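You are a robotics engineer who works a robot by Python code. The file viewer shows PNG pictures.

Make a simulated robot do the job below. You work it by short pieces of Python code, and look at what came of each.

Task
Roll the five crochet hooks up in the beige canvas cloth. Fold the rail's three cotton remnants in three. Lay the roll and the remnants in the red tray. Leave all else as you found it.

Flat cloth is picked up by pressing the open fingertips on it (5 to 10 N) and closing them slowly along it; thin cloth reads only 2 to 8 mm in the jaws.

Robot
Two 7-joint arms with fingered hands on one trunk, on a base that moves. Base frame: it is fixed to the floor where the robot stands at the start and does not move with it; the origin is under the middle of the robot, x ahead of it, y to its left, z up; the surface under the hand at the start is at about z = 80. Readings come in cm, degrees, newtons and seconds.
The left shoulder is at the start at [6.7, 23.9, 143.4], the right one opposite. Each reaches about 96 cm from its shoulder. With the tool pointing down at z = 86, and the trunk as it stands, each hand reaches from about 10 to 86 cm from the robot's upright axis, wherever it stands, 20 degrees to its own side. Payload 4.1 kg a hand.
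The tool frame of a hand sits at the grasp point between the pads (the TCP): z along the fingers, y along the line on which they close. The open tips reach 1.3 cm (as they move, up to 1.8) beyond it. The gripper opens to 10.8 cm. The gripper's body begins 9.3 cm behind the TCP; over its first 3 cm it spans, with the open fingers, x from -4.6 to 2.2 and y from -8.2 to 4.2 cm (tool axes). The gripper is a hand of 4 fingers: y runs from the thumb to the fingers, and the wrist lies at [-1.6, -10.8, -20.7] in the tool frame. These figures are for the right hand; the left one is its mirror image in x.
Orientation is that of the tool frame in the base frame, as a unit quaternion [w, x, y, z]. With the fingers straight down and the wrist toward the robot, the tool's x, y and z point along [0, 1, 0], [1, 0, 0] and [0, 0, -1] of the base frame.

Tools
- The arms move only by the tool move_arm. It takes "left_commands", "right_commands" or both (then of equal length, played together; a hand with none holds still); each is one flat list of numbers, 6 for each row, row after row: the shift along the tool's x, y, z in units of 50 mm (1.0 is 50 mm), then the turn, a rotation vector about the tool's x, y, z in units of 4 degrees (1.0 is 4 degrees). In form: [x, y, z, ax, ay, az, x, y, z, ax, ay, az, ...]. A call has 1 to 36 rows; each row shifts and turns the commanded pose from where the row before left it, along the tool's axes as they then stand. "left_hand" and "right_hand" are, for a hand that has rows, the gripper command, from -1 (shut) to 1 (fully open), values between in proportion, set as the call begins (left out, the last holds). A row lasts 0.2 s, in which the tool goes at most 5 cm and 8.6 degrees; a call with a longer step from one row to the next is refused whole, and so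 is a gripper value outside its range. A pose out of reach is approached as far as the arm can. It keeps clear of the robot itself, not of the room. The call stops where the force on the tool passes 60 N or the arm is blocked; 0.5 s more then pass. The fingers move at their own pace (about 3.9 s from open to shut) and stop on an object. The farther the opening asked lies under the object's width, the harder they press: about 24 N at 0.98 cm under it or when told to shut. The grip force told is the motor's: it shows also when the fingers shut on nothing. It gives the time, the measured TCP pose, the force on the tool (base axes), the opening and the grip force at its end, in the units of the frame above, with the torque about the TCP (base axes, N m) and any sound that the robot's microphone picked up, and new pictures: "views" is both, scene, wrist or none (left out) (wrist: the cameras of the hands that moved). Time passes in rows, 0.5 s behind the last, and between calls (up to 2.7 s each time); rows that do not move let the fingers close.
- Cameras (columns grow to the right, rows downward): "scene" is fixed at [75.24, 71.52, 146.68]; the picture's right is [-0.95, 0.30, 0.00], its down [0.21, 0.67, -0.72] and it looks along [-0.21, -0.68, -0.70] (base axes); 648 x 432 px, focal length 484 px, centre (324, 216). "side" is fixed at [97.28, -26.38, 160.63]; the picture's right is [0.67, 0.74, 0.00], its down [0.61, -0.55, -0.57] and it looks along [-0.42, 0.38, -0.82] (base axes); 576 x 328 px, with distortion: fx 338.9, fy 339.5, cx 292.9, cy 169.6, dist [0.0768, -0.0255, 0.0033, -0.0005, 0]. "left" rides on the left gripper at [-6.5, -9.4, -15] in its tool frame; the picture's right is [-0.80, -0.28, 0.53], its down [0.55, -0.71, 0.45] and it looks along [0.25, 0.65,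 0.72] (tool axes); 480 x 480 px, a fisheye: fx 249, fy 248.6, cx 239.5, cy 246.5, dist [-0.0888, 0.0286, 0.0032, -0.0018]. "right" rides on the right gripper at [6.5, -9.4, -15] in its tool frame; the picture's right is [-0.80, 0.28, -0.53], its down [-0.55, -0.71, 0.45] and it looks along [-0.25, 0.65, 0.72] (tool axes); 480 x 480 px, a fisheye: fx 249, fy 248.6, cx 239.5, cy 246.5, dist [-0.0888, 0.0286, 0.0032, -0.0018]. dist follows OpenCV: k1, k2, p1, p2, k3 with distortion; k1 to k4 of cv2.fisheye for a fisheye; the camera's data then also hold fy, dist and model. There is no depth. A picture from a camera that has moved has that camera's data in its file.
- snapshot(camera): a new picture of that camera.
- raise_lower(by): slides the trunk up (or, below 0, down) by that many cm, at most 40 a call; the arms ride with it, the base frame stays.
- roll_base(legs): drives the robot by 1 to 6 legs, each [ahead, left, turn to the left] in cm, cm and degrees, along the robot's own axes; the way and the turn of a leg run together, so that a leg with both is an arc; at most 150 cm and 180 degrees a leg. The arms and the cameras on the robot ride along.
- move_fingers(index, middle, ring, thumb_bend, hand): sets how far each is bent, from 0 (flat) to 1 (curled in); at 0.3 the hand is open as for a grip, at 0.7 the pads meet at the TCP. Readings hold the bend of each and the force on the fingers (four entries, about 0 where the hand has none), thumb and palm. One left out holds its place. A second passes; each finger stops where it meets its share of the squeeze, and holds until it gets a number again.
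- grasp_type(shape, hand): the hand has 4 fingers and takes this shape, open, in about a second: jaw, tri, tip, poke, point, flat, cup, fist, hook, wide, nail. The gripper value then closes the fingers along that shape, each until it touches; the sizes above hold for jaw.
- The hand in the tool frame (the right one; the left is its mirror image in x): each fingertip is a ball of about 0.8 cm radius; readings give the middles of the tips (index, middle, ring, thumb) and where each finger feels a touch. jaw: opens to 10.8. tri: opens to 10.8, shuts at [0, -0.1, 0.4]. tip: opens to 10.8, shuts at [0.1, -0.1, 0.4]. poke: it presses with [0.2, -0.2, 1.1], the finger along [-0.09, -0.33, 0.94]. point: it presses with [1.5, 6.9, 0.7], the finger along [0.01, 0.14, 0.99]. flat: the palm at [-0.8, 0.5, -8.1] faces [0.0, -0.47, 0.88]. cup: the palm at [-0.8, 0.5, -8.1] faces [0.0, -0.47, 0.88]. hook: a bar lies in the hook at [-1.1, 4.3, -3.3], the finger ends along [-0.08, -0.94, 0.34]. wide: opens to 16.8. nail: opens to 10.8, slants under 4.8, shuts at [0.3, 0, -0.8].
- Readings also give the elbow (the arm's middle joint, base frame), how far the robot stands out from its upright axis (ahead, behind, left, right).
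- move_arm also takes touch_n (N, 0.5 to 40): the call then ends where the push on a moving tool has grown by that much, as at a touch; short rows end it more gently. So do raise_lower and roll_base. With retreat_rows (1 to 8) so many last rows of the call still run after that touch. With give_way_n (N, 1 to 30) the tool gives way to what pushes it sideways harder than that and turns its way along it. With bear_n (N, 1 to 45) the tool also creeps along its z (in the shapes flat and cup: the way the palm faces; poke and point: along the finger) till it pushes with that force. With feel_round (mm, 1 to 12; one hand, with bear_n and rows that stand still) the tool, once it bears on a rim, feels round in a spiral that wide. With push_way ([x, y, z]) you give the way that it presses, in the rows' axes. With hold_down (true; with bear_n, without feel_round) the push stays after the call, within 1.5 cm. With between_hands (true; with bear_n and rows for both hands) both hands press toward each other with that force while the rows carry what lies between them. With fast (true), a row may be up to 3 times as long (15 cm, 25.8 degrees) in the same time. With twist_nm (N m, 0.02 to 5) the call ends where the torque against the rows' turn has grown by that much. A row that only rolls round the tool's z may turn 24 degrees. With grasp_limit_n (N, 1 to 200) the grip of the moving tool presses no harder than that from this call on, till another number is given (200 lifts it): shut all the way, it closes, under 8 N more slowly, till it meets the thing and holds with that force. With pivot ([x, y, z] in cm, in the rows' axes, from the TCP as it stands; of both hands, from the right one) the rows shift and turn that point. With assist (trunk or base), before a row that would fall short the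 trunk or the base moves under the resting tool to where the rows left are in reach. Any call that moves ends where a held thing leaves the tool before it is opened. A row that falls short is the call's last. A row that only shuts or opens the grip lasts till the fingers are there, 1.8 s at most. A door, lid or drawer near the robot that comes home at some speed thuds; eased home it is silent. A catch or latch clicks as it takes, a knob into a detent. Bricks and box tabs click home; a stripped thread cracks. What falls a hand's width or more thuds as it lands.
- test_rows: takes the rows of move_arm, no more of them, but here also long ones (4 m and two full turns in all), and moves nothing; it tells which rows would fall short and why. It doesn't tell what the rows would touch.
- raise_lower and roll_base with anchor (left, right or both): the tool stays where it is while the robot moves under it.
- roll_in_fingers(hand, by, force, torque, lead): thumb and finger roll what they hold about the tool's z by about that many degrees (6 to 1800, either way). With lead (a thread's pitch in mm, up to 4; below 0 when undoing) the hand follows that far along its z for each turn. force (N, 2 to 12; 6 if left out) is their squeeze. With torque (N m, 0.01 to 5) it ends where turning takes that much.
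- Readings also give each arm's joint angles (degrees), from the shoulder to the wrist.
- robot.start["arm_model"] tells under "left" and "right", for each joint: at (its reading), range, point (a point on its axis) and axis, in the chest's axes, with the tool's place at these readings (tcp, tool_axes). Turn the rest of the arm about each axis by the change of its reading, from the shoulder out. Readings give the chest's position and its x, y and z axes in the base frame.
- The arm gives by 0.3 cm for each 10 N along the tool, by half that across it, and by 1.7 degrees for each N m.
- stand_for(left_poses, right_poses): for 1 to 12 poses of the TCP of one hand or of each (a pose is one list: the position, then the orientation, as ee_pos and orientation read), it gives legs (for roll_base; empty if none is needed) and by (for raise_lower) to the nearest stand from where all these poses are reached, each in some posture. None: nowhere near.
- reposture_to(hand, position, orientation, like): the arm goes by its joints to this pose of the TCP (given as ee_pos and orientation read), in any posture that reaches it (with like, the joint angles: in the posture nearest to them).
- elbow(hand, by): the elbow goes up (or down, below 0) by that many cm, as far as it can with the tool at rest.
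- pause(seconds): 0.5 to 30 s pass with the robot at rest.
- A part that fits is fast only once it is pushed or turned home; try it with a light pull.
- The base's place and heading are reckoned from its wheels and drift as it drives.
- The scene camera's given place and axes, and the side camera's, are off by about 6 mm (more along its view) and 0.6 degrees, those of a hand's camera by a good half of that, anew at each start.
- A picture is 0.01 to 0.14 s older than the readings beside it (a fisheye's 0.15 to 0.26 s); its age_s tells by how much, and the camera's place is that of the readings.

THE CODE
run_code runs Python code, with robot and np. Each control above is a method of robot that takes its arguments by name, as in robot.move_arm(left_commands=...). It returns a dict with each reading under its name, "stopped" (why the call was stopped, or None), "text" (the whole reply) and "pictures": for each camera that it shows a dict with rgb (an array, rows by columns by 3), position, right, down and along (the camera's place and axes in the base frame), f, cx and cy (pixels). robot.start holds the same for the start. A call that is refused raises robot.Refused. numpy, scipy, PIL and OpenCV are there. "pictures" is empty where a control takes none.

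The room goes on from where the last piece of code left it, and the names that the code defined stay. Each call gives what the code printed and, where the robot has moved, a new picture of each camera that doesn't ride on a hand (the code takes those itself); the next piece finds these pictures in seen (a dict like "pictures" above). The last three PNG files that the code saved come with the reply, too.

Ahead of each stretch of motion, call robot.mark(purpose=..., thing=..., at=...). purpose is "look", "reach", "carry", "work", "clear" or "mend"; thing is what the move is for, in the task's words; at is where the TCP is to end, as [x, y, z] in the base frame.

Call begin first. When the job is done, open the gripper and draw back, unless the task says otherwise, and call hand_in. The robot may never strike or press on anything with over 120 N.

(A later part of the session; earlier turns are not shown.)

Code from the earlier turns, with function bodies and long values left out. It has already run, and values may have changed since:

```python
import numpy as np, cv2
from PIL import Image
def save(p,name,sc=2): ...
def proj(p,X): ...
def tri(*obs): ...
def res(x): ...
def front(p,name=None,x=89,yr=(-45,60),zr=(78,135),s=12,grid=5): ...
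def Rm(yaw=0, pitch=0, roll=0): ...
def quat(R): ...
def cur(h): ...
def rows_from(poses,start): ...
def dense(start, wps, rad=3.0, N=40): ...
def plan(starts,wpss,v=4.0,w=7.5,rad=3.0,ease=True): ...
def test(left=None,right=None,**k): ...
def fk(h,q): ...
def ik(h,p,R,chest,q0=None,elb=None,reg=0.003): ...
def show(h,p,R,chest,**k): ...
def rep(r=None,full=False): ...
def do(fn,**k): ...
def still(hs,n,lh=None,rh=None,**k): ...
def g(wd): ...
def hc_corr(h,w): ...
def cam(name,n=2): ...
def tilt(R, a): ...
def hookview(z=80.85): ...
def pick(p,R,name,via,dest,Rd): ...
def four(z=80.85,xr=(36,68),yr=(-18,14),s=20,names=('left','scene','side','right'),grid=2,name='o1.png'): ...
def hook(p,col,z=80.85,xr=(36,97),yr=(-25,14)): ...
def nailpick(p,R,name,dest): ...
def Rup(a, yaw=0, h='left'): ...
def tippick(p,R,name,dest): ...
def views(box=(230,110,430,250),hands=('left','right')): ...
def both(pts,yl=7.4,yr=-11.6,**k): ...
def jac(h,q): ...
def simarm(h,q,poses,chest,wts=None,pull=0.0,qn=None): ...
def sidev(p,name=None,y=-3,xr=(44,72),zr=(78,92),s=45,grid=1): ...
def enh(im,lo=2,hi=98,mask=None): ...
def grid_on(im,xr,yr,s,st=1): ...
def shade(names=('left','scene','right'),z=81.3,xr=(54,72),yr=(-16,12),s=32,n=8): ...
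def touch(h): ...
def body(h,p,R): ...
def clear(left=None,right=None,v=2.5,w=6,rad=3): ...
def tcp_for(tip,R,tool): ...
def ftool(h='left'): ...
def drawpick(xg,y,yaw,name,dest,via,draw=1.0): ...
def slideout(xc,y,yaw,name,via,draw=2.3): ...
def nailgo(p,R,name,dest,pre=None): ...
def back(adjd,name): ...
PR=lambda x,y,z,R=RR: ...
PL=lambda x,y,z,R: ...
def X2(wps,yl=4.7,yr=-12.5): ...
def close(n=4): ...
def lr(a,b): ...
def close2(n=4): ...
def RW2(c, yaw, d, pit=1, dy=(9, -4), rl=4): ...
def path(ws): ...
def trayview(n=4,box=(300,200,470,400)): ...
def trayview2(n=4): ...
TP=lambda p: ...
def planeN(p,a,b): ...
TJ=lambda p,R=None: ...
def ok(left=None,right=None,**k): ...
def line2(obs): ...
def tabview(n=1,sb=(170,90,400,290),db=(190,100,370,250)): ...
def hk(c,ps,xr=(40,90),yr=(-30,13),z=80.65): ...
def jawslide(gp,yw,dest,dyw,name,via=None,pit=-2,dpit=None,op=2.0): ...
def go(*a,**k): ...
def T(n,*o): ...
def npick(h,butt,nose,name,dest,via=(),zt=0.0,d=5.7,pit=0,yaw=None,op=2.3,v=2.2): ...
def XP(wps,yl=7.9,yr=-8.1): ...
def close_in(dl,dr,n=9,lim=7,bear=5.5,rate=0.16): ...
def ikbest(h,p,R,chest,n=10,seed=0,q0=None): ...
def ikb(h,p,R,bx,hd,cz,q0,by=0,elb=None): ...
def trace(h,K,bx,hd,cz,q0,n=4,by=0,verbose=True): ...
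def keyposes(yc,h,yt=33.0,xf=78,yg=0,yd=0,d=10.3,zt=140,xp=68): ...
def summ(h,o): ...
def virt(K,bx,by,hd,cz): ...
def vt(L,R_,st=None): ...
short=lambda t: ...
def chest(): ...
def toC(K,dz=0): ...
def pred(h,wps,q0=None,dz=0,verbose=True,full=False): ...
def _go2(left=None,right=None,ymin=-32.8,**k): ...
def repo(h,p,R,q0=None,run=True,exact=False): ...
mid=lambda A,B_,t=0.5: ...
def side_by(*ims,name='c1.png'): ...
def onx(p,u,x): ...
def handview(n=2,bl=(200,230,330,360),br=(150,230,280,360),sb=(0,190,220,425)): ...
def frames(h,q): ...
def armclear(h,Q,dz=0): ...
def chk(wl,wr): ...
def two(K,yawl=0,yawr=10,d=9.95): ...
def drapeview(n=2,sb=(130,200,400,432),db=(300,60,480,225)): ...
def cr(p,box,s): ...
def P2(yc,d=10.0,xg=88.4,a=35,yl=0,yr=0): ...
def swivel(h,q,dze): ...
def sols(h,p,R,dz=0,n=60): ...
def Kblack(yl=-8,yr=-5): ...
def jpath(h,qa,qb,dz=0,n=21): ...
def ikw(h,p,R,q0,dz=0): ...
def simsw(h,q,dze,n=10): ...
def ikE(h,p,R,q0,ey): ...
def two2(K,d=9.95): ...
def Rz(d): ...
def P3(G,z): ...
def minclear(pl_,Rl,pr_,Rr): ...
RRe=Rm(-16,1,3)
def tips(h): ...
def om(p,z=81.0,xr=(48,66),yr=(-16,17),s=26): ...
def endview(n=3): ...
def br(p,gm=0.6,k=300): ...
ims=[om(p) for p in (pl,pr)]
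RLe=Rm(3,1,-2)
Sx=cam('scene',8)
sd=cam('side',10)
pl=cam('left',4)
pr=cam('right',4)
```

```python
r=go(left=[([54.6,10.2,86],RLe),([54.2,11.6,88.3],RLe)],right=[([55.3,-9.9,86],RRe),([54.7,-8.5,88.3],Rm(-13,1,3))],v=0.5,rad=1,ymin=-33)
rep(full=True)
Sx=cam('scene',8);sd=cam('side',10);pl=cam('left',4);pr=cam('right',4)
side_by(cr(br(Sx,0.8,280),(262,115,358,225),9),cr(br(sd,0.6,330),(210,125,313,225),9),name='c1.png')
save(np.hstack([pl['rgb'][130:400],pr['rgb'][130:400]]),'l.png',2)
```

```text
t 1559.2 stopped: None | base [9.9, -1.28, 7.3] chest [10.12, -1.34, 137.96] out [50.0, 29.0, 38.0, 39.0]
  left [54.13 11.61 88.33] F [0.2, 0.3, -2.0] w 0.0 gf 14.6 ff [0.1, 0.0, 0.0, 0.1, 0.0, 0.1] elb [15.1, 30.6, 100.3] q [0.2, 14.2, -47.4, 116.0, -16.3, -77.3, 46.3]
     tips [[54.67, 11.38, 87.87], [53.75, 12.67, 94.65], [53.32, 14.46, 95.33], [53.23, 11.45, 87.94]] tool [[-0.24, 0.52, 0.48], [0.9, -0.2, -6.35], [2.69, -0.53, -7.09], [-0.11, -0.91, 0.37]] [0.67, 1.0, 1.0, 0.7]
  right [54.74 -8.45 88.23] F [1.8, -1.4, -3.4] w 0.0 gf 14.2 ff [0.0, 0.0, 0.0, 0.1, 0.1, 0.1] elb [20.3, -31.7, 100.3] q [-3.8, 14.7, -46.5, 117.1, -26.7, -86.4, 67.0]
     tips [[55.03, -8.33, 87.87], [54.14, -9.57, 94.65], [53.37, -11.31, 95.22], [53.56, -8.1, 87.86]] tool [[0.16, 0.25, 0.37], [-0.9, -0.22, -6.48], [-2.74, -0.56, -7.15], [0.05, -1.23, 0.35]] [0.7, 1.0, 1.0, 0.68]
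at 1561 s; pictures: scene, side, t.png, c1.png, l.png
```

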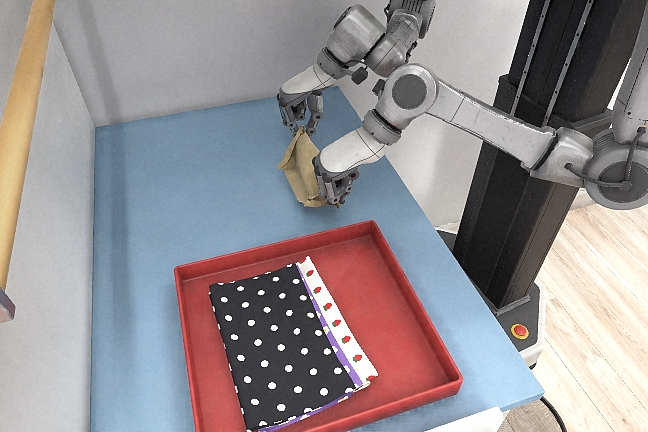

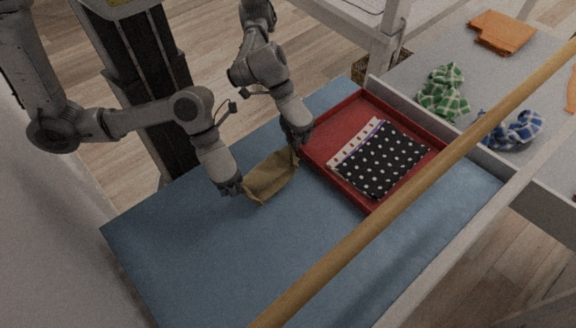

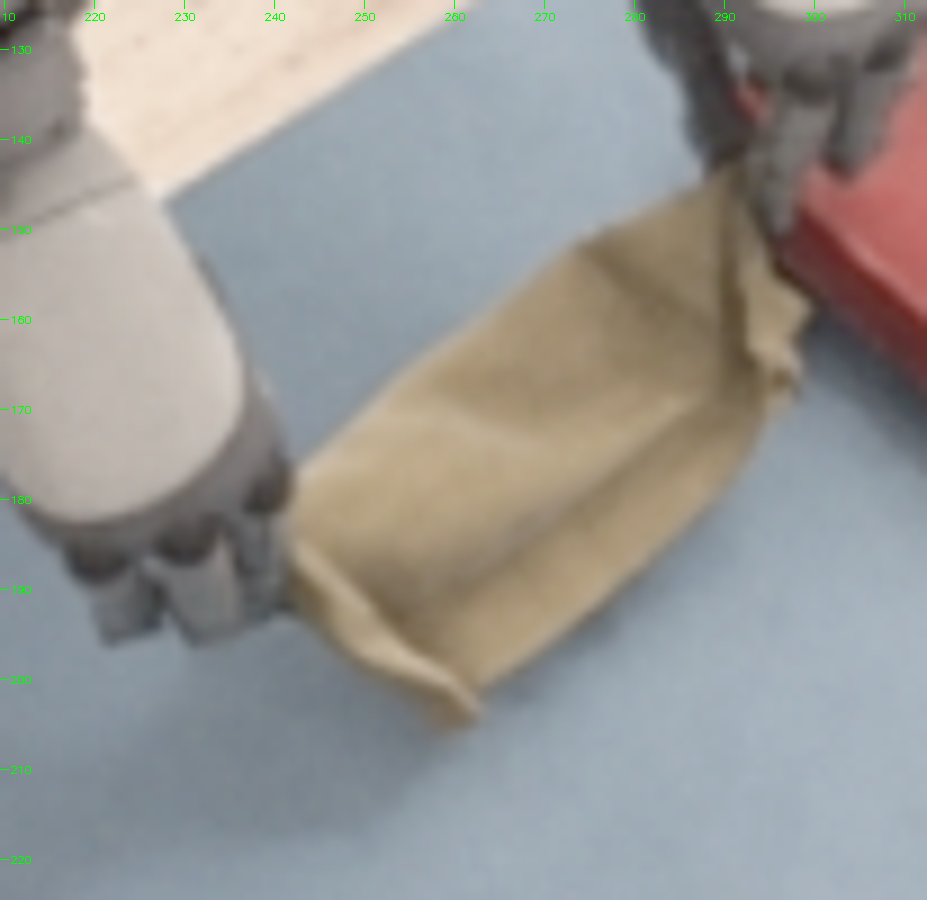

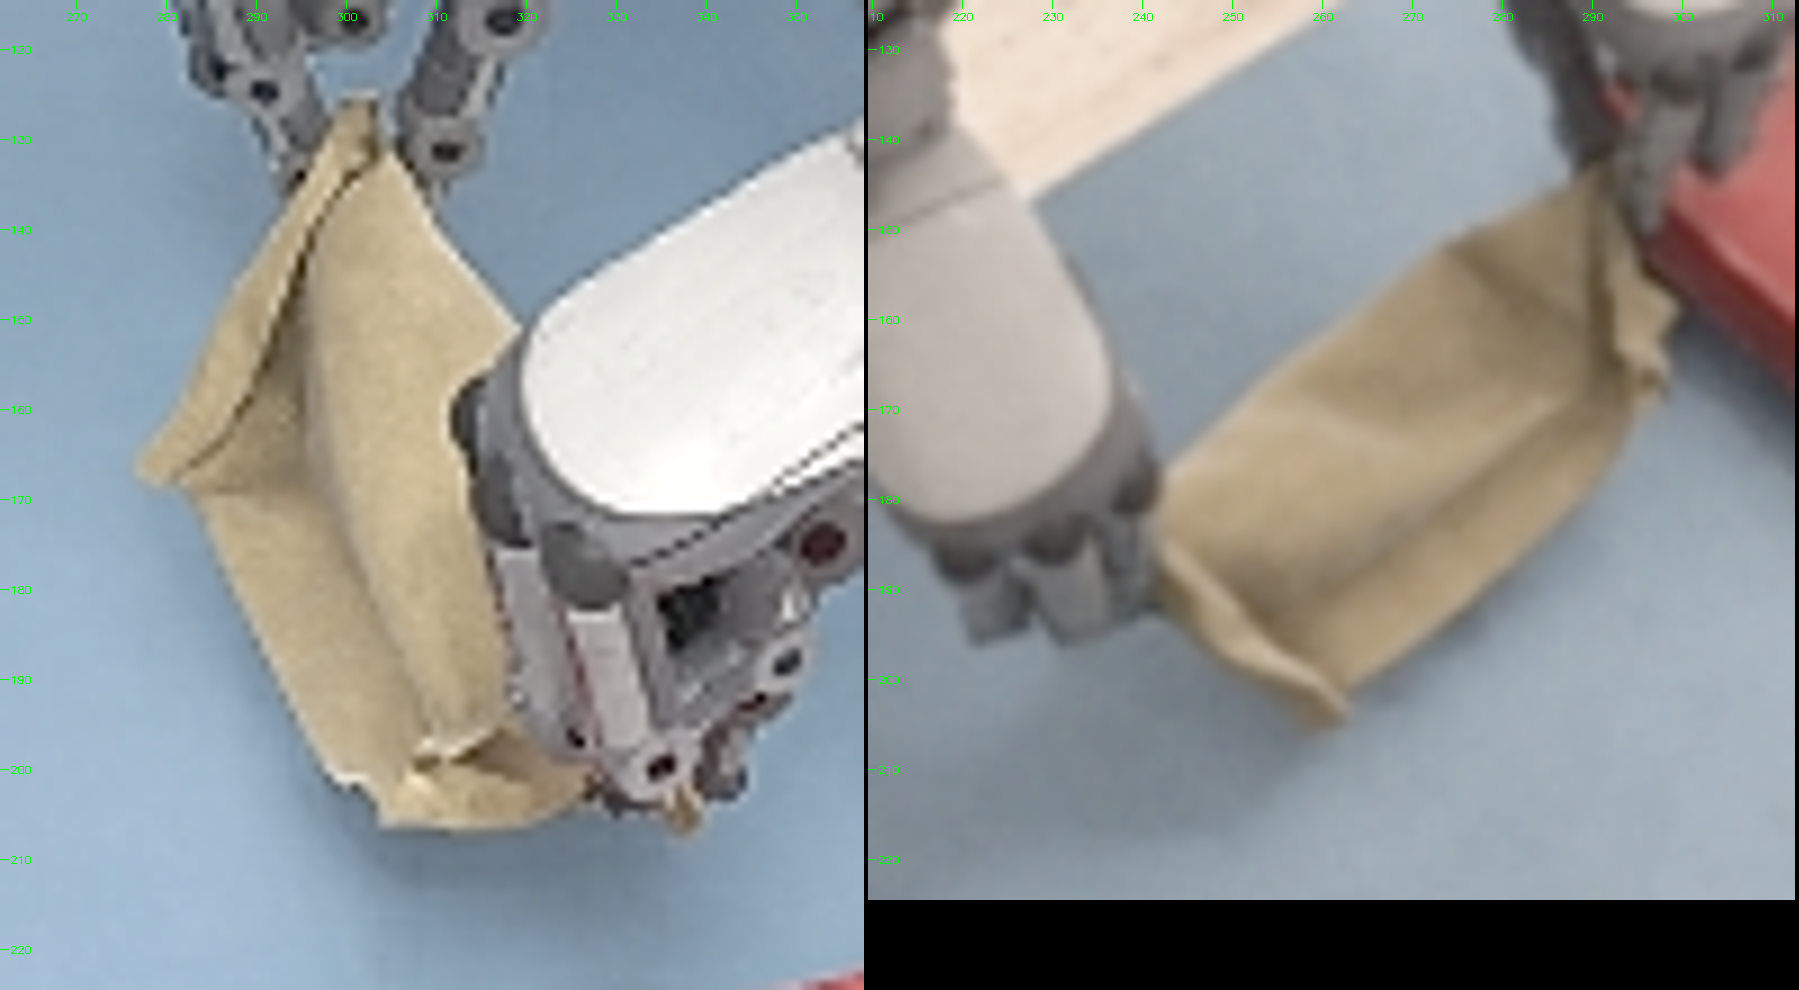

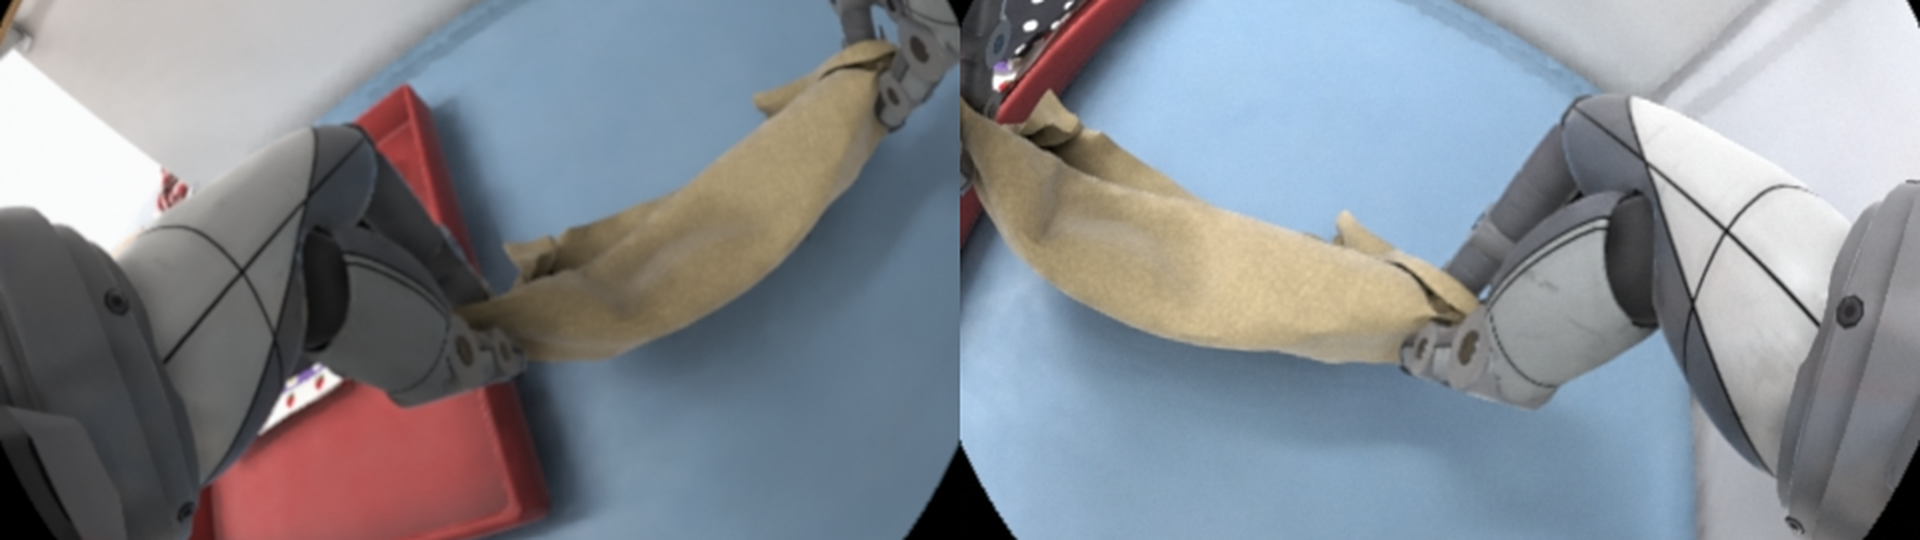

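```python
print('R corner',tri((Sx,(277,166.5)),(sd,(261,204.5)),(pl,(377.5,180)),(pr,(192.5,235.5))))
print('L corner',tri((sd,(299.5,159)),(pl,(251.5,252)),(pr,(44.5,175))))
print('L notch',tri((Sx,(302,202)),(pr,(67,195)),(pl,(283,244))))
# tail hem: match side-view outline against the scene-view outline
hs=[(282,169),(287,178),(291,186),(295,194),(298.5,200.5)];hd=[(264,200),(270,196),(276,192),(282,187),(288,181),(292,175),(295,169)]
from scipy.interpolate import interp1d
hdI=interp1d(np.arange(len(hd)),np.array(hd).T)(np.linspace(0,len(hd)-1,60)).T
for a in hs:
    best=min((tri((Sx,a),(sd,tuple(b))) for b in hdI),key=lambda t:sum(t[1]));print(best)
for y in (8,4,0,-4): print(y,[proj(Sx,[x,y,z]).round(0).tolist() for x,z in((54.5,84),(57,83),(59,83))])
```

```text
R corner (array([60.67, -4.92, 84.52]), [0.08, 0.38, 0.23, 0.26])
L corner (array([58.16,  9.95, 88.02]), [0.06, 0.03, 0.06])
L notch (array([59.06,  7.73, 85.53]), [0.06, 0.2, 0.21])
(array([61.81,  5.15, 91.96]), [0.0, 0.0])
(array([61.08,  5.38, 89.87]), [0.0, 0.0])
(array([59.12, -0.46, 82.57]), [0.01, 0.01])
(array([58.85,  1.43, 81.96]), [0.0, 0.0])
(array([58.66,  3.32, 81.82]), [0.0, 0.0])
8 [[326.0, 203.0], [314.0, 210.0], [303.0, 212.0]]
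4 [[320.0, 190.0], [307.0, 196.0], [298.0, 199.0]]
0 [[314.0, 177.0], [302.0, 184.0], [292.0, 186.0]]
-4 [[308.0, 165.0], [296.0, 171.0], [287.0, 173.0]]
at 1561 s; pictures: none, as the robot has not moved
```

```python
def RW(x,yc,z,pit,yl=3,yr=-8,d=20.05,skew=0.0):
    return ([x-skew,yc+d/2,z],Rm(yl,pit,-3)),([x+skew,yc-d/2,z],Rm(yr,pit,3))
def RP(K):
    o=[RW(*k) for k in K];return [a for a,b in o],[b for a,b in o]
wl,wr=RP([(53,6,91,-3,3,-11),(46,20,91.3,-15),(41,30.6,90,-26),(41,30.6,87.3,-28)])
l2,r2=RP([(48.5,30.6,86.8,-30),(51,30.6,85.8,-32),(53.6,30.6,82.8,-32)])
chk(wl+l2,wr+r2);clear(wl+l2,wr+r2)
for cz in(143,): print(cz,short(vt(wl+l2,wr+r2,(9.9,-1.28,7.3,cz))))
```

```text
left q [ 11.  37. -24.  96.  40. -85.  22.] qmin [-10.  15. -46.  96. -14. -89.  22.] qmax [ 11.  45. -15. 132.  40. -79.  45.] elbow [ 21.2  46.3 108.1] y 31.3 49.0 zmin 100.5 wrist y 14.4 43.5 zmin 106.0
   arm clearance (np.float64(13.9), 'divider', array([ 55.,  44., 106.]))
right q [ 22. -20. -40.  68.  -3. -91.  65.] qmin [  -3.  -20.  -58.   68.  -26. -106.   63.] qmax [ 22.  14. -40. 119.  -3. -88.  70.] elbow [ 31.6  -6.8 105.6] y -30.9 -6.8 zmin 99.7 wrist y -7.7 17.7 zmin 106.0
   arm clearance (np.float64(2.5), 'wall', array([ 23., -33., 101.]))
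every row is in reach
clear [1.  1.3 1.6 1.8 2.  2.2 2.3 2.5 2.7 2.8 3.  3.1 3.3 3.4 3.6 3.6 3.6 3.7
 3.8 3.8 3.8]
143 every row is in reach
at 1564 s; pictures: scene, side
```

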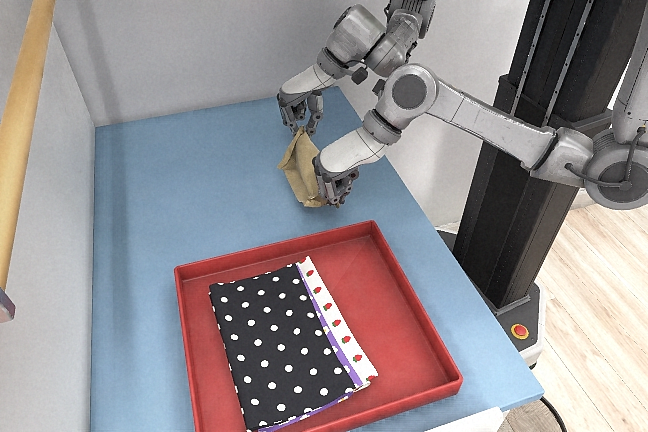

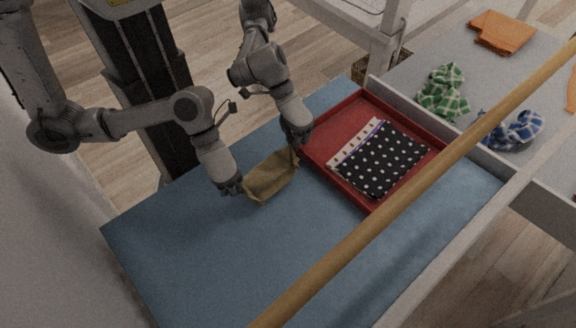

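```python
wl,wr=RP([(53.5,6,91.3,-1,3,-11),(51,17,92,-6),(44,27,92,-20),(41,30.6,91,-27),(41,30.6,87.6,-30)])
chk(wl,wr)
go(left=wl,right=wr,v=1.5,w=3.5,rad=3,ymin=-32);rep(full=True)
def rollview(n=6,sb=(330,215,500,400),db=(270,70,390,175)):
    Sx=cam('scene',n);sd=cam('side',n+3);pl=cam('left',3);pr=cam('right',3)
    side_by(cr(br(Sx,0.9,265),sb,5),cr(br(sd,0.6,330),db,8),name='c1.png')
    save(np.hstack([pl['rgb'][100:420],pr['rgb'][100:420]]),'l.png',2);return pl,pr,sd,Sx
pl,pr,sd,Sx=rollview()
```

```text
left q [ -8.  46. -18. 122.  39. -87.  28.] qmin [ -9.  15. -46. 118. -14. -88.  28.] qmax [  0.  47. -15. 131.  40. -78.  45.] elbow [  8.2  49.6 110.6] y 31.4 50.0 zmin 100.5 wrist y 14.4 43.5 zmin 109.6
   arm clearance (np.float64(19.1), 'table', array([ 27.,  21., 102.]))
right q [   3.  -20.  -55.   89.  -15. -102.   69.] qmin [  -3.  -21.  -57.   89.  -27. -107.   64.] qmax [  5.  14. -47. 118. -15. -88.  69.] elbow [ 21.3  -8.1 103.1] y -30.9 -7.9 zmin 99.7 wrist y -7.7 17.7 zmin 109.4
   arm clearance (np.float64(2.4), 'wall', array([ 23., -33., 101.]))
every row is in reach
t 1574.0 stopped: None | base [9.9, -1.28, 7.3] chest [10.14, -1.05, 137.99] out [45.0, 29.0, 60.0, 30.0]
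  left [40.88 40.56 87.53] F [2.2, 1.1, 1.9] w 0.0 gf 14.7 ff [0.0, 0.0, 0.0, 0.0, 0.0, 0.0] elb [8.0, 49.9, 110.9] q [-8.4, 46.5, -18.2, 123.1, 39.4, -86.5, 29.2]
     tips [[41.11, 40.3, 86.87], [43.81, 41.96, 93.06], [43.79, 43.79, 93.77], [39.92, 40.4, 87.67]] tool [[-0.24, 0.52, 0.48], [0.9, -0.2, -6.35], [2.69, -0.53, -7.09], [-0.11, -0.91, 0.37]] [0.67, 1.0, 1.0, 0.7]
  right [40.94 20.52 87.6 ] F [1.6, 0.2, -1.0] w 0.0 gf 14.0 ff [0.1, 0.1, 0.0, 0.0, 0.0, 0.0] elb [40.3, -16.3, 106.0] q [33.2, -0.2, -78.6, 99.6, 24.4, -101.2, 108.9]
     tips [[41.0, 20.7, 87.16], [43.8, 18.91, 93.26], [43.58, 17.05, 93.92], [39.72, 20.73, 87.92]] tool [[0.16, 0.25, 0.37], [-0.9, -0.22, -6.48], [-2.74, -0.56, -7.15], [0.05, -1.23, 0.35]] [0.7, 1.0, 1.0, 0.68]
at 1576 s; pictures: scene, side, t.png, c1.png, l.png
```

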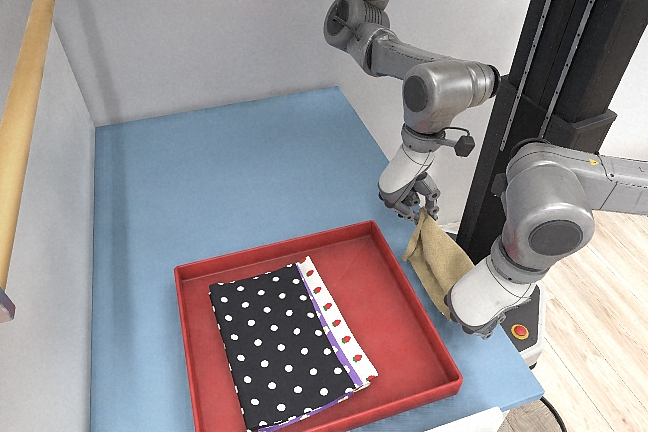

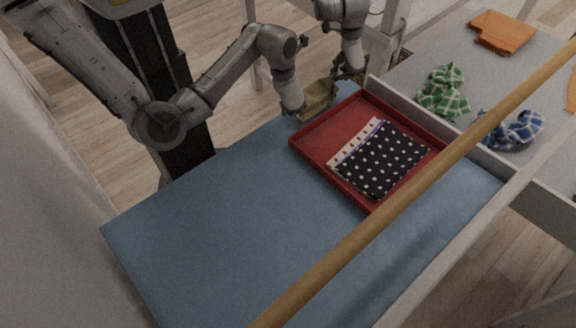

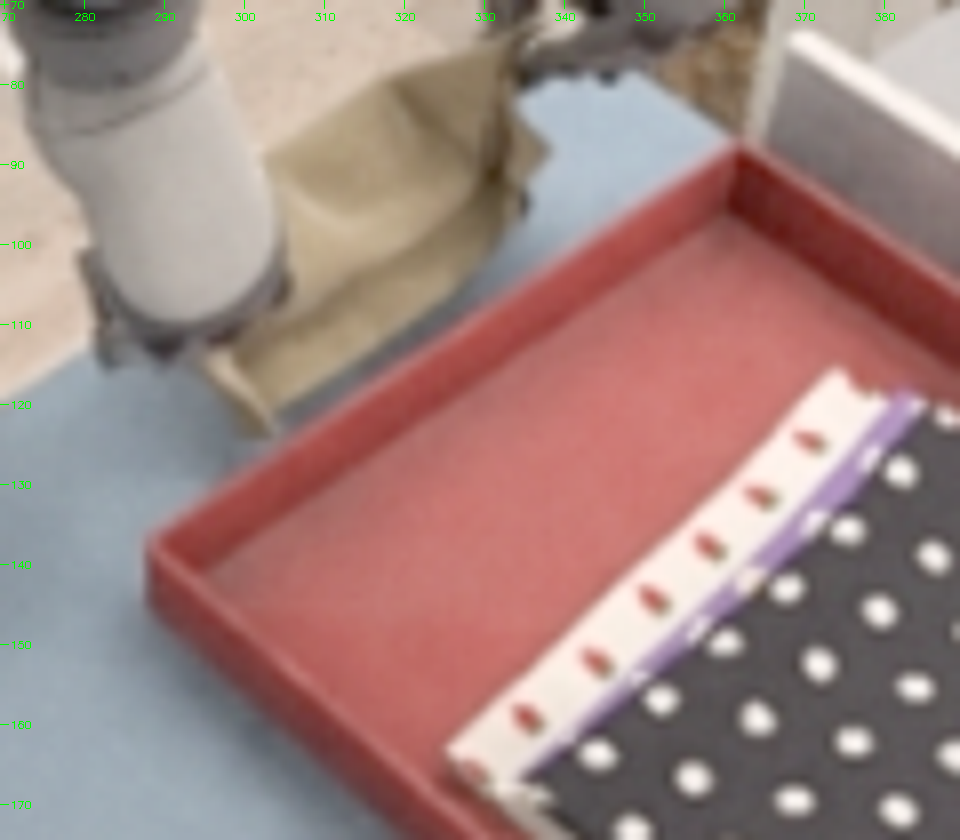

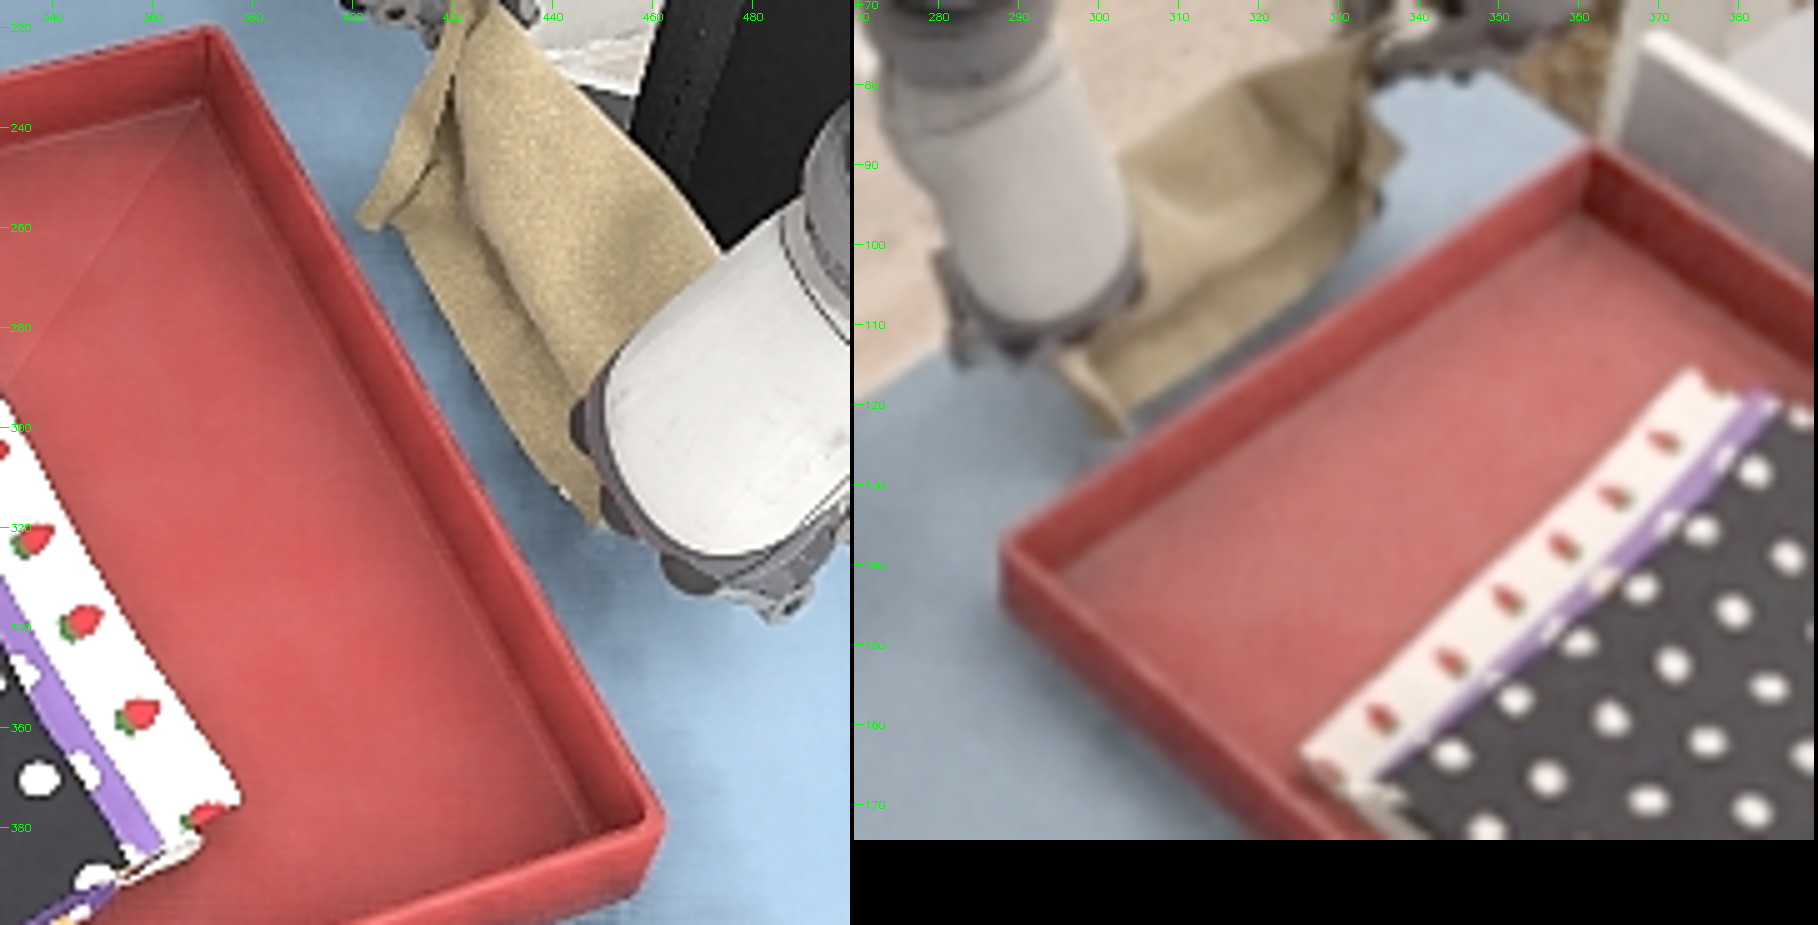

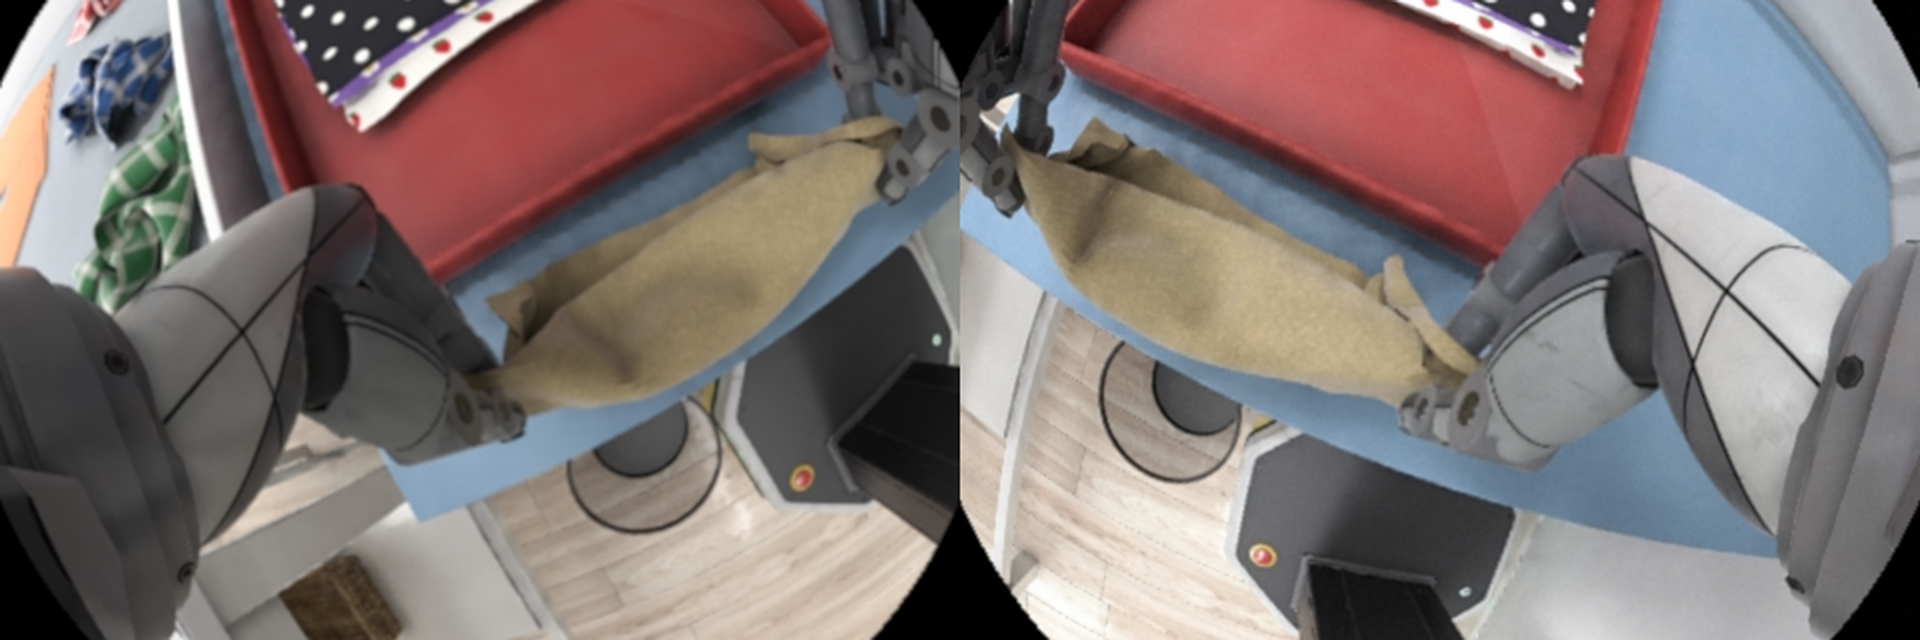

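```python
print('R corner',tri((Sx,(401.5,258)),(sd,(303,123.5)),(pl,(375,168)),(pr,(217,228))))
print('L corner',tri((sd,(338.5,88.5)),(pl,(243,249.5)),(pr,(66,158.5))))
print('L notch',tri((Sx,(442,312.5)),(pl,(272,235)),(pr,(99,174.5))))
hd=[(304,121),(311,116),(318,111),(326,106),(332,100)]
hdI=interp1d(np.arange(len(hd)),np.array(hd).T)(np.linspace(0,len(hd)-1,60)).T
for a in [(411,265),(418,277),(426,290),(434,302)]:
    best=min((tri((Sx,a),(sd,tuple(b))) for b in hdI),key=lambda t:sum(t[1]));print(best)
hp=[(105,179),(125,190),(145,203),(170,217),(195,231)]
hpI=interp1d(np.arange(len(hp)),np.array(hp).T)(np.linspace(0,len(hp)-1,60)).T
for a in [(411,265),(418,277),(426,290),(434,302)]:
    best=min((tri((Sx,a),(pr,tuple(b))) for b in hpI),key=lambda t:sum(t[1]));print(best)
```

```text
R corner (array([45.63, 23.25, 82.  ]), [0.1, 0.3, 0.14, 0.2])
L corner (array([44.59, 39.15, 86.09]), [0.11, 0.05, 0.08])
L notch (array([45.  , 36.39, 83.52]), [0.14, 0.33, 0.22])
(array([44.68, 24.96, 81.8 ]), [0.0, 0.0])
(array([44.98, 28.12, 82.44]), [0.0, 0.0])
(array([44.75, 30.74, 82.13]), [0.01, 0.01])
(array([44.21, 32.79, 81.28]), [0.0, 0.0])
(array([44.66, 25.12, 81.9 ]), [0.12, 0.12])
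(array([44.73, 27.8 , 81.94]), [0.02, 0.02])
(array([44.83, 30.84, 82.27]), [0.0, 0.0])
(array([45.02, 33.81, 83.01]), [0.02, 0.02])
at 1576 s; pictures: none, as the robot has not moved
```

```python
wl,wr=RP([(42,30.6,86.5,-31),(47.5,30.6,86.5,-34)])
chk(wl,wr)
r=go(left=wl,right=wr,v=0.5,w=2,rad=0.6,touch_n=7);rep(full=True)
pl,pr,sd,Sx=rollview()
```

```text
left q [  5.  43. -23. 111.  43. -90.  28.] qmin [ -6.  43. -23. 111.  39. -90.  28.] qmax [  5.  46. -19. 121.  43. -87.  29.] elbow [ 16.2  49.4 109.6] y 49.4 49.9 zmin 109.6 wrist y 43.5 43.6 zmin 109.6
   arm clearance (np.float64(18.1), 'divider', array([ 50.,  44., 110.]))
right q [ 38.   1. -72.  91.  32. -94. 101.] qmin [ 34.   0. -78.  91.  25. -99. 101.] qmax [ 38.   1. -72.  98.  32. -94. 108.] elbow [ 43.1 -16.  107.9] y -16.2 -16.0 zmin 106.2 wrist y 17.4 17.6 zmin 109.6
   arm clearance (np.float64(18.1), 'table', array([ 38., -16., 105.]))
every row is in reach
t 1582.3 stopped: None | base [9.9, -1.28, 7.3] chest [10.23, -1.04, 137.99] out [52.0, 29.0, 58.0, 30.0]
  left [47.49 40.59 86.56] F [1.0, 1.6, -1.7] w 0.0 gf 13.4 ff [0.0, 0.0, 0.0, 0.1, 0.0, 0.1] elb [15.9, 49.3, 109.8] q [4.0, 43.8, -22.6, 111.7, 42.5, -90.1, 27.6]
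     tips [[47.67, 40.32, 85.88], [50.79, 41.91, 91.9], [50.84, 43.74, 92.61], [46.53, 40.45, 86.76]] tool [[-0.24, 0.52, 0.48], [0.9, -0.2, -6.35], [2.69, -0.53, -7.09], [-0.11, -0.91, 0.37]] [0.67, 1.0, 1.0, 0.7]
  right [47.5  20.67 86.54] F [-1.6, -2.4, -1.6] w 0.0 gf 14.6 ff [0.0, 0.0, 0.1, 0.0, 0.0, 0.1] elb [42.7, -16.2, 107.6] q [37.0, 0.7, -71.8, 91.1, 31.0, -94.8, 100.3]
     tips [[47.53, 20.85, 86.1], [50.74, 19.0, 91.98], [50.57, 17.12, 92.62], [46.3, 20.86, 86.94]] tool [[0.16, 0.25, 0.37], [-0.9, -0.22, -6.48], [-2.74, -0.56, -7.15], [0.05, -1.23, 0.35]] [0.7, 1.0, 1.0, 0.68]
at 1584 s; pictures: scene, side, t.png, c1.png, l.png
```

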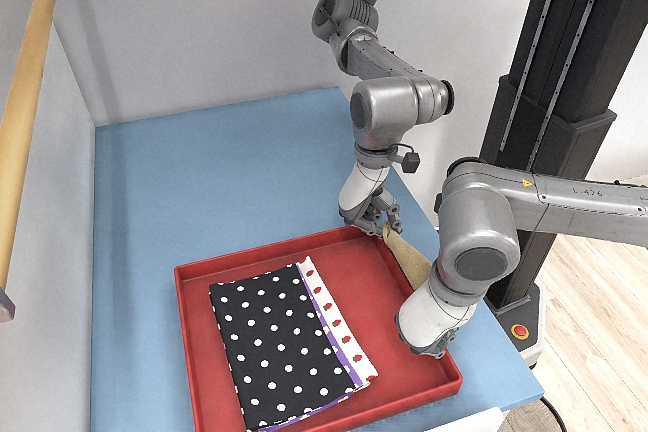

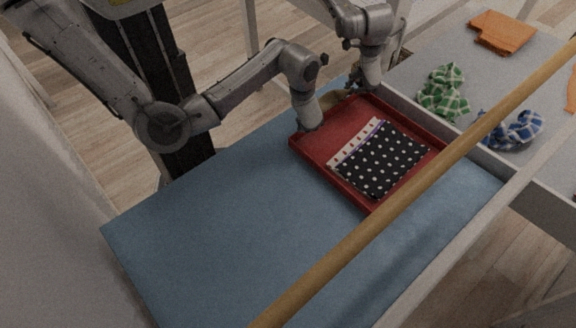

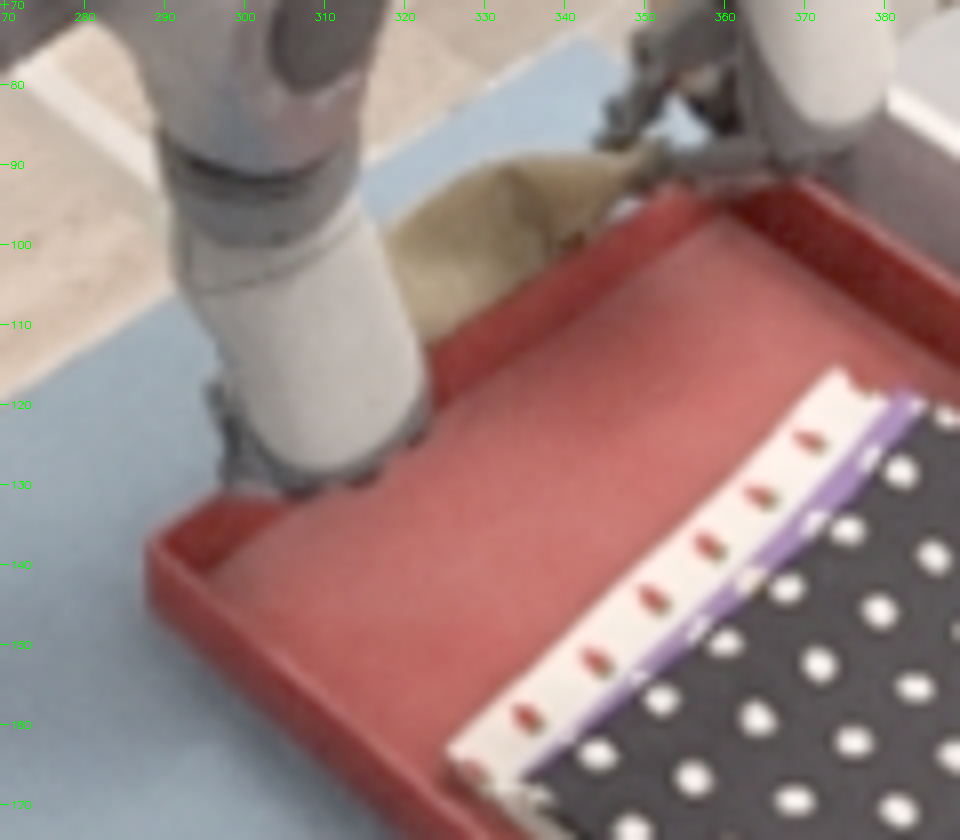

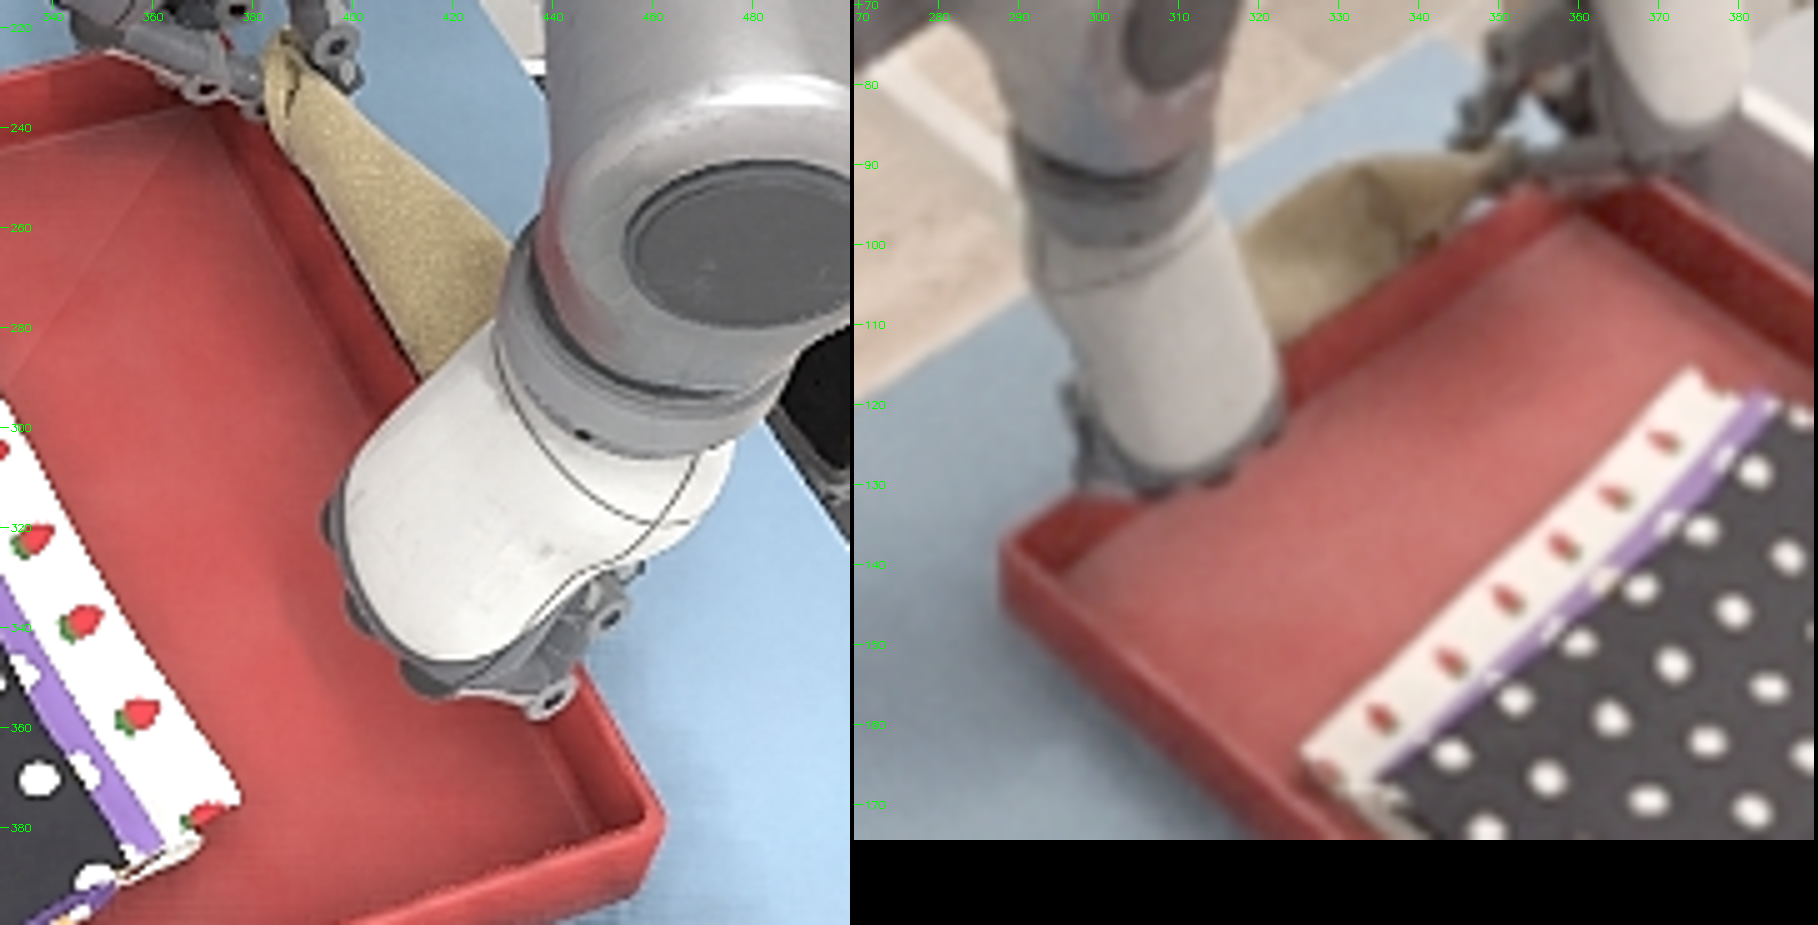

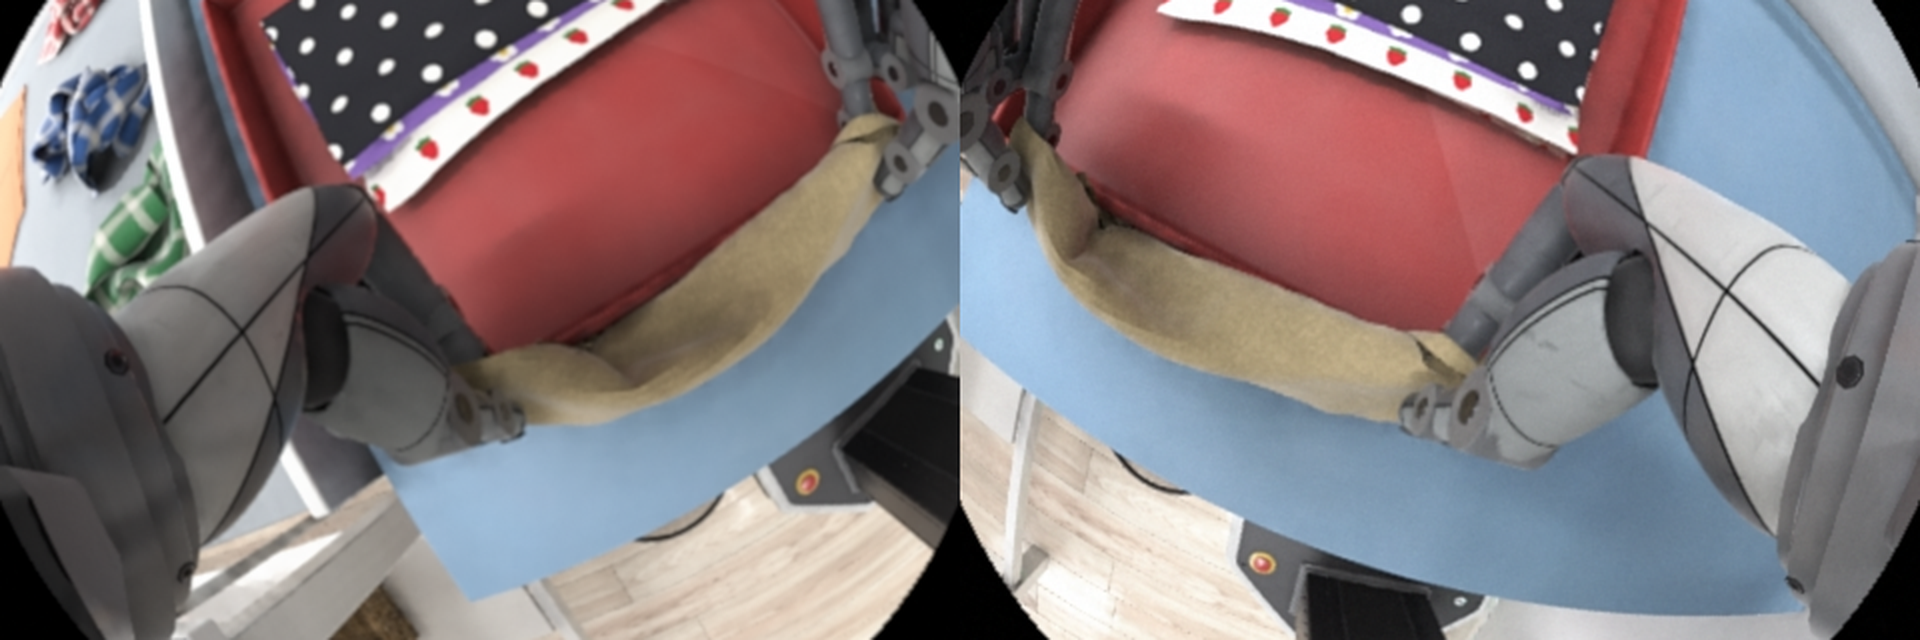

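```python
wl,wr=RP([(49.0,30.6,87.2,-36),(50.6,30.6,87.3,-38)])
chk(wl,wr)
r=go(left=wl,right=wr,v=0.35,w=2,rad=0.6,touch_n=7);rep(full=True)
pl,pr,sd,Sx=rollview()
```

```text
left q [ 12.  42. -24. 104.  46. -94.  27.] qmin [  8.  42. -24. 104.  45. -94.  27.] qmax [ 12.  43. -23. 108.  46. -93.  27.] elbow [ 20.9  49.  110. ] y 49.0 49.4 zmin 109.8 wrist y 43.6 43.7 zmin 110.1
   arm clearance (np.float64(17.9), 'divider', array([ 55.,  44., 110.]))
right q [ 40.   1. -67.  86.  38. -93.  95.] qmin [ 38.   1. -69.  86.  34. -94.  95.] qmax [ 40.   1. -67.  89.  38. -93.  98.] elbow [ 44.4 -15.5 109. ] y -15.8 -15.5 zmin 108.3 wrist y 17.2 17.3 zmin 110.1
   arm clearance (np.float64(18.8), 'roll', array([ 41., -16., 107.]))
every row is in reach
t 1589.8 stopped: None | base [9.9, -1.28, 7.3] chest [10.28, -1.05, 137.99] out [55.0, 29.0, 57.0, 31.0]
  left [50.62 40.65 87.24] F [-0.2, 1.5, -1.5] w 0.0 gf 14.0 ff [0.0, 0.1, 0.0, 0.1, 0.0, 0.0] elb [20.6, 48.9, 110.1] q [11.1, 42.4, -24.0, 105.0, 46.5, -94.5, 27.3]
     tips [[50.75, 40.38, 86.56], [54.3, 42.05, 92.3], [54.39, 43.89, 92.99], [49.68, 40.5, 87.52]] tool [[-0.24, 0.52, 0.48], [0.9, -0.2, -6.35], [2.69, -0.53, -7.09], [-0.11, -0.91, 0.37]] [0.67, 1.0, 1.0, 0.7]
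  right [50.64 20.48 87.34] F [0.2, -0.9, -1.3] w 0.0 gf 14.1 ff [0.0, 0.1, 0.0, 0.1, 0.1, 0.1] elb [44.5, -15.8, 109.0] q [40.2, 1.0, -67.7, 87.0, 37.3, -93.9, 96.3]
     tips [[50.64, 20.66, 86.9], [54.22, 18.81, 92.56], [54.1, 16.94, 93.21], [49.38, 20.67, 87.78]] tool [[0.16, 0.25, 0.37], [-0.9, -0.22, -6.48], [-2.74, -0.56, -7.15], [0.03, -1.28, 0.43]] [0.7, 1.0, 1.0, 0.68]
at 1591 s; pictures: scene, side, t.png, c1.png, l.png
```

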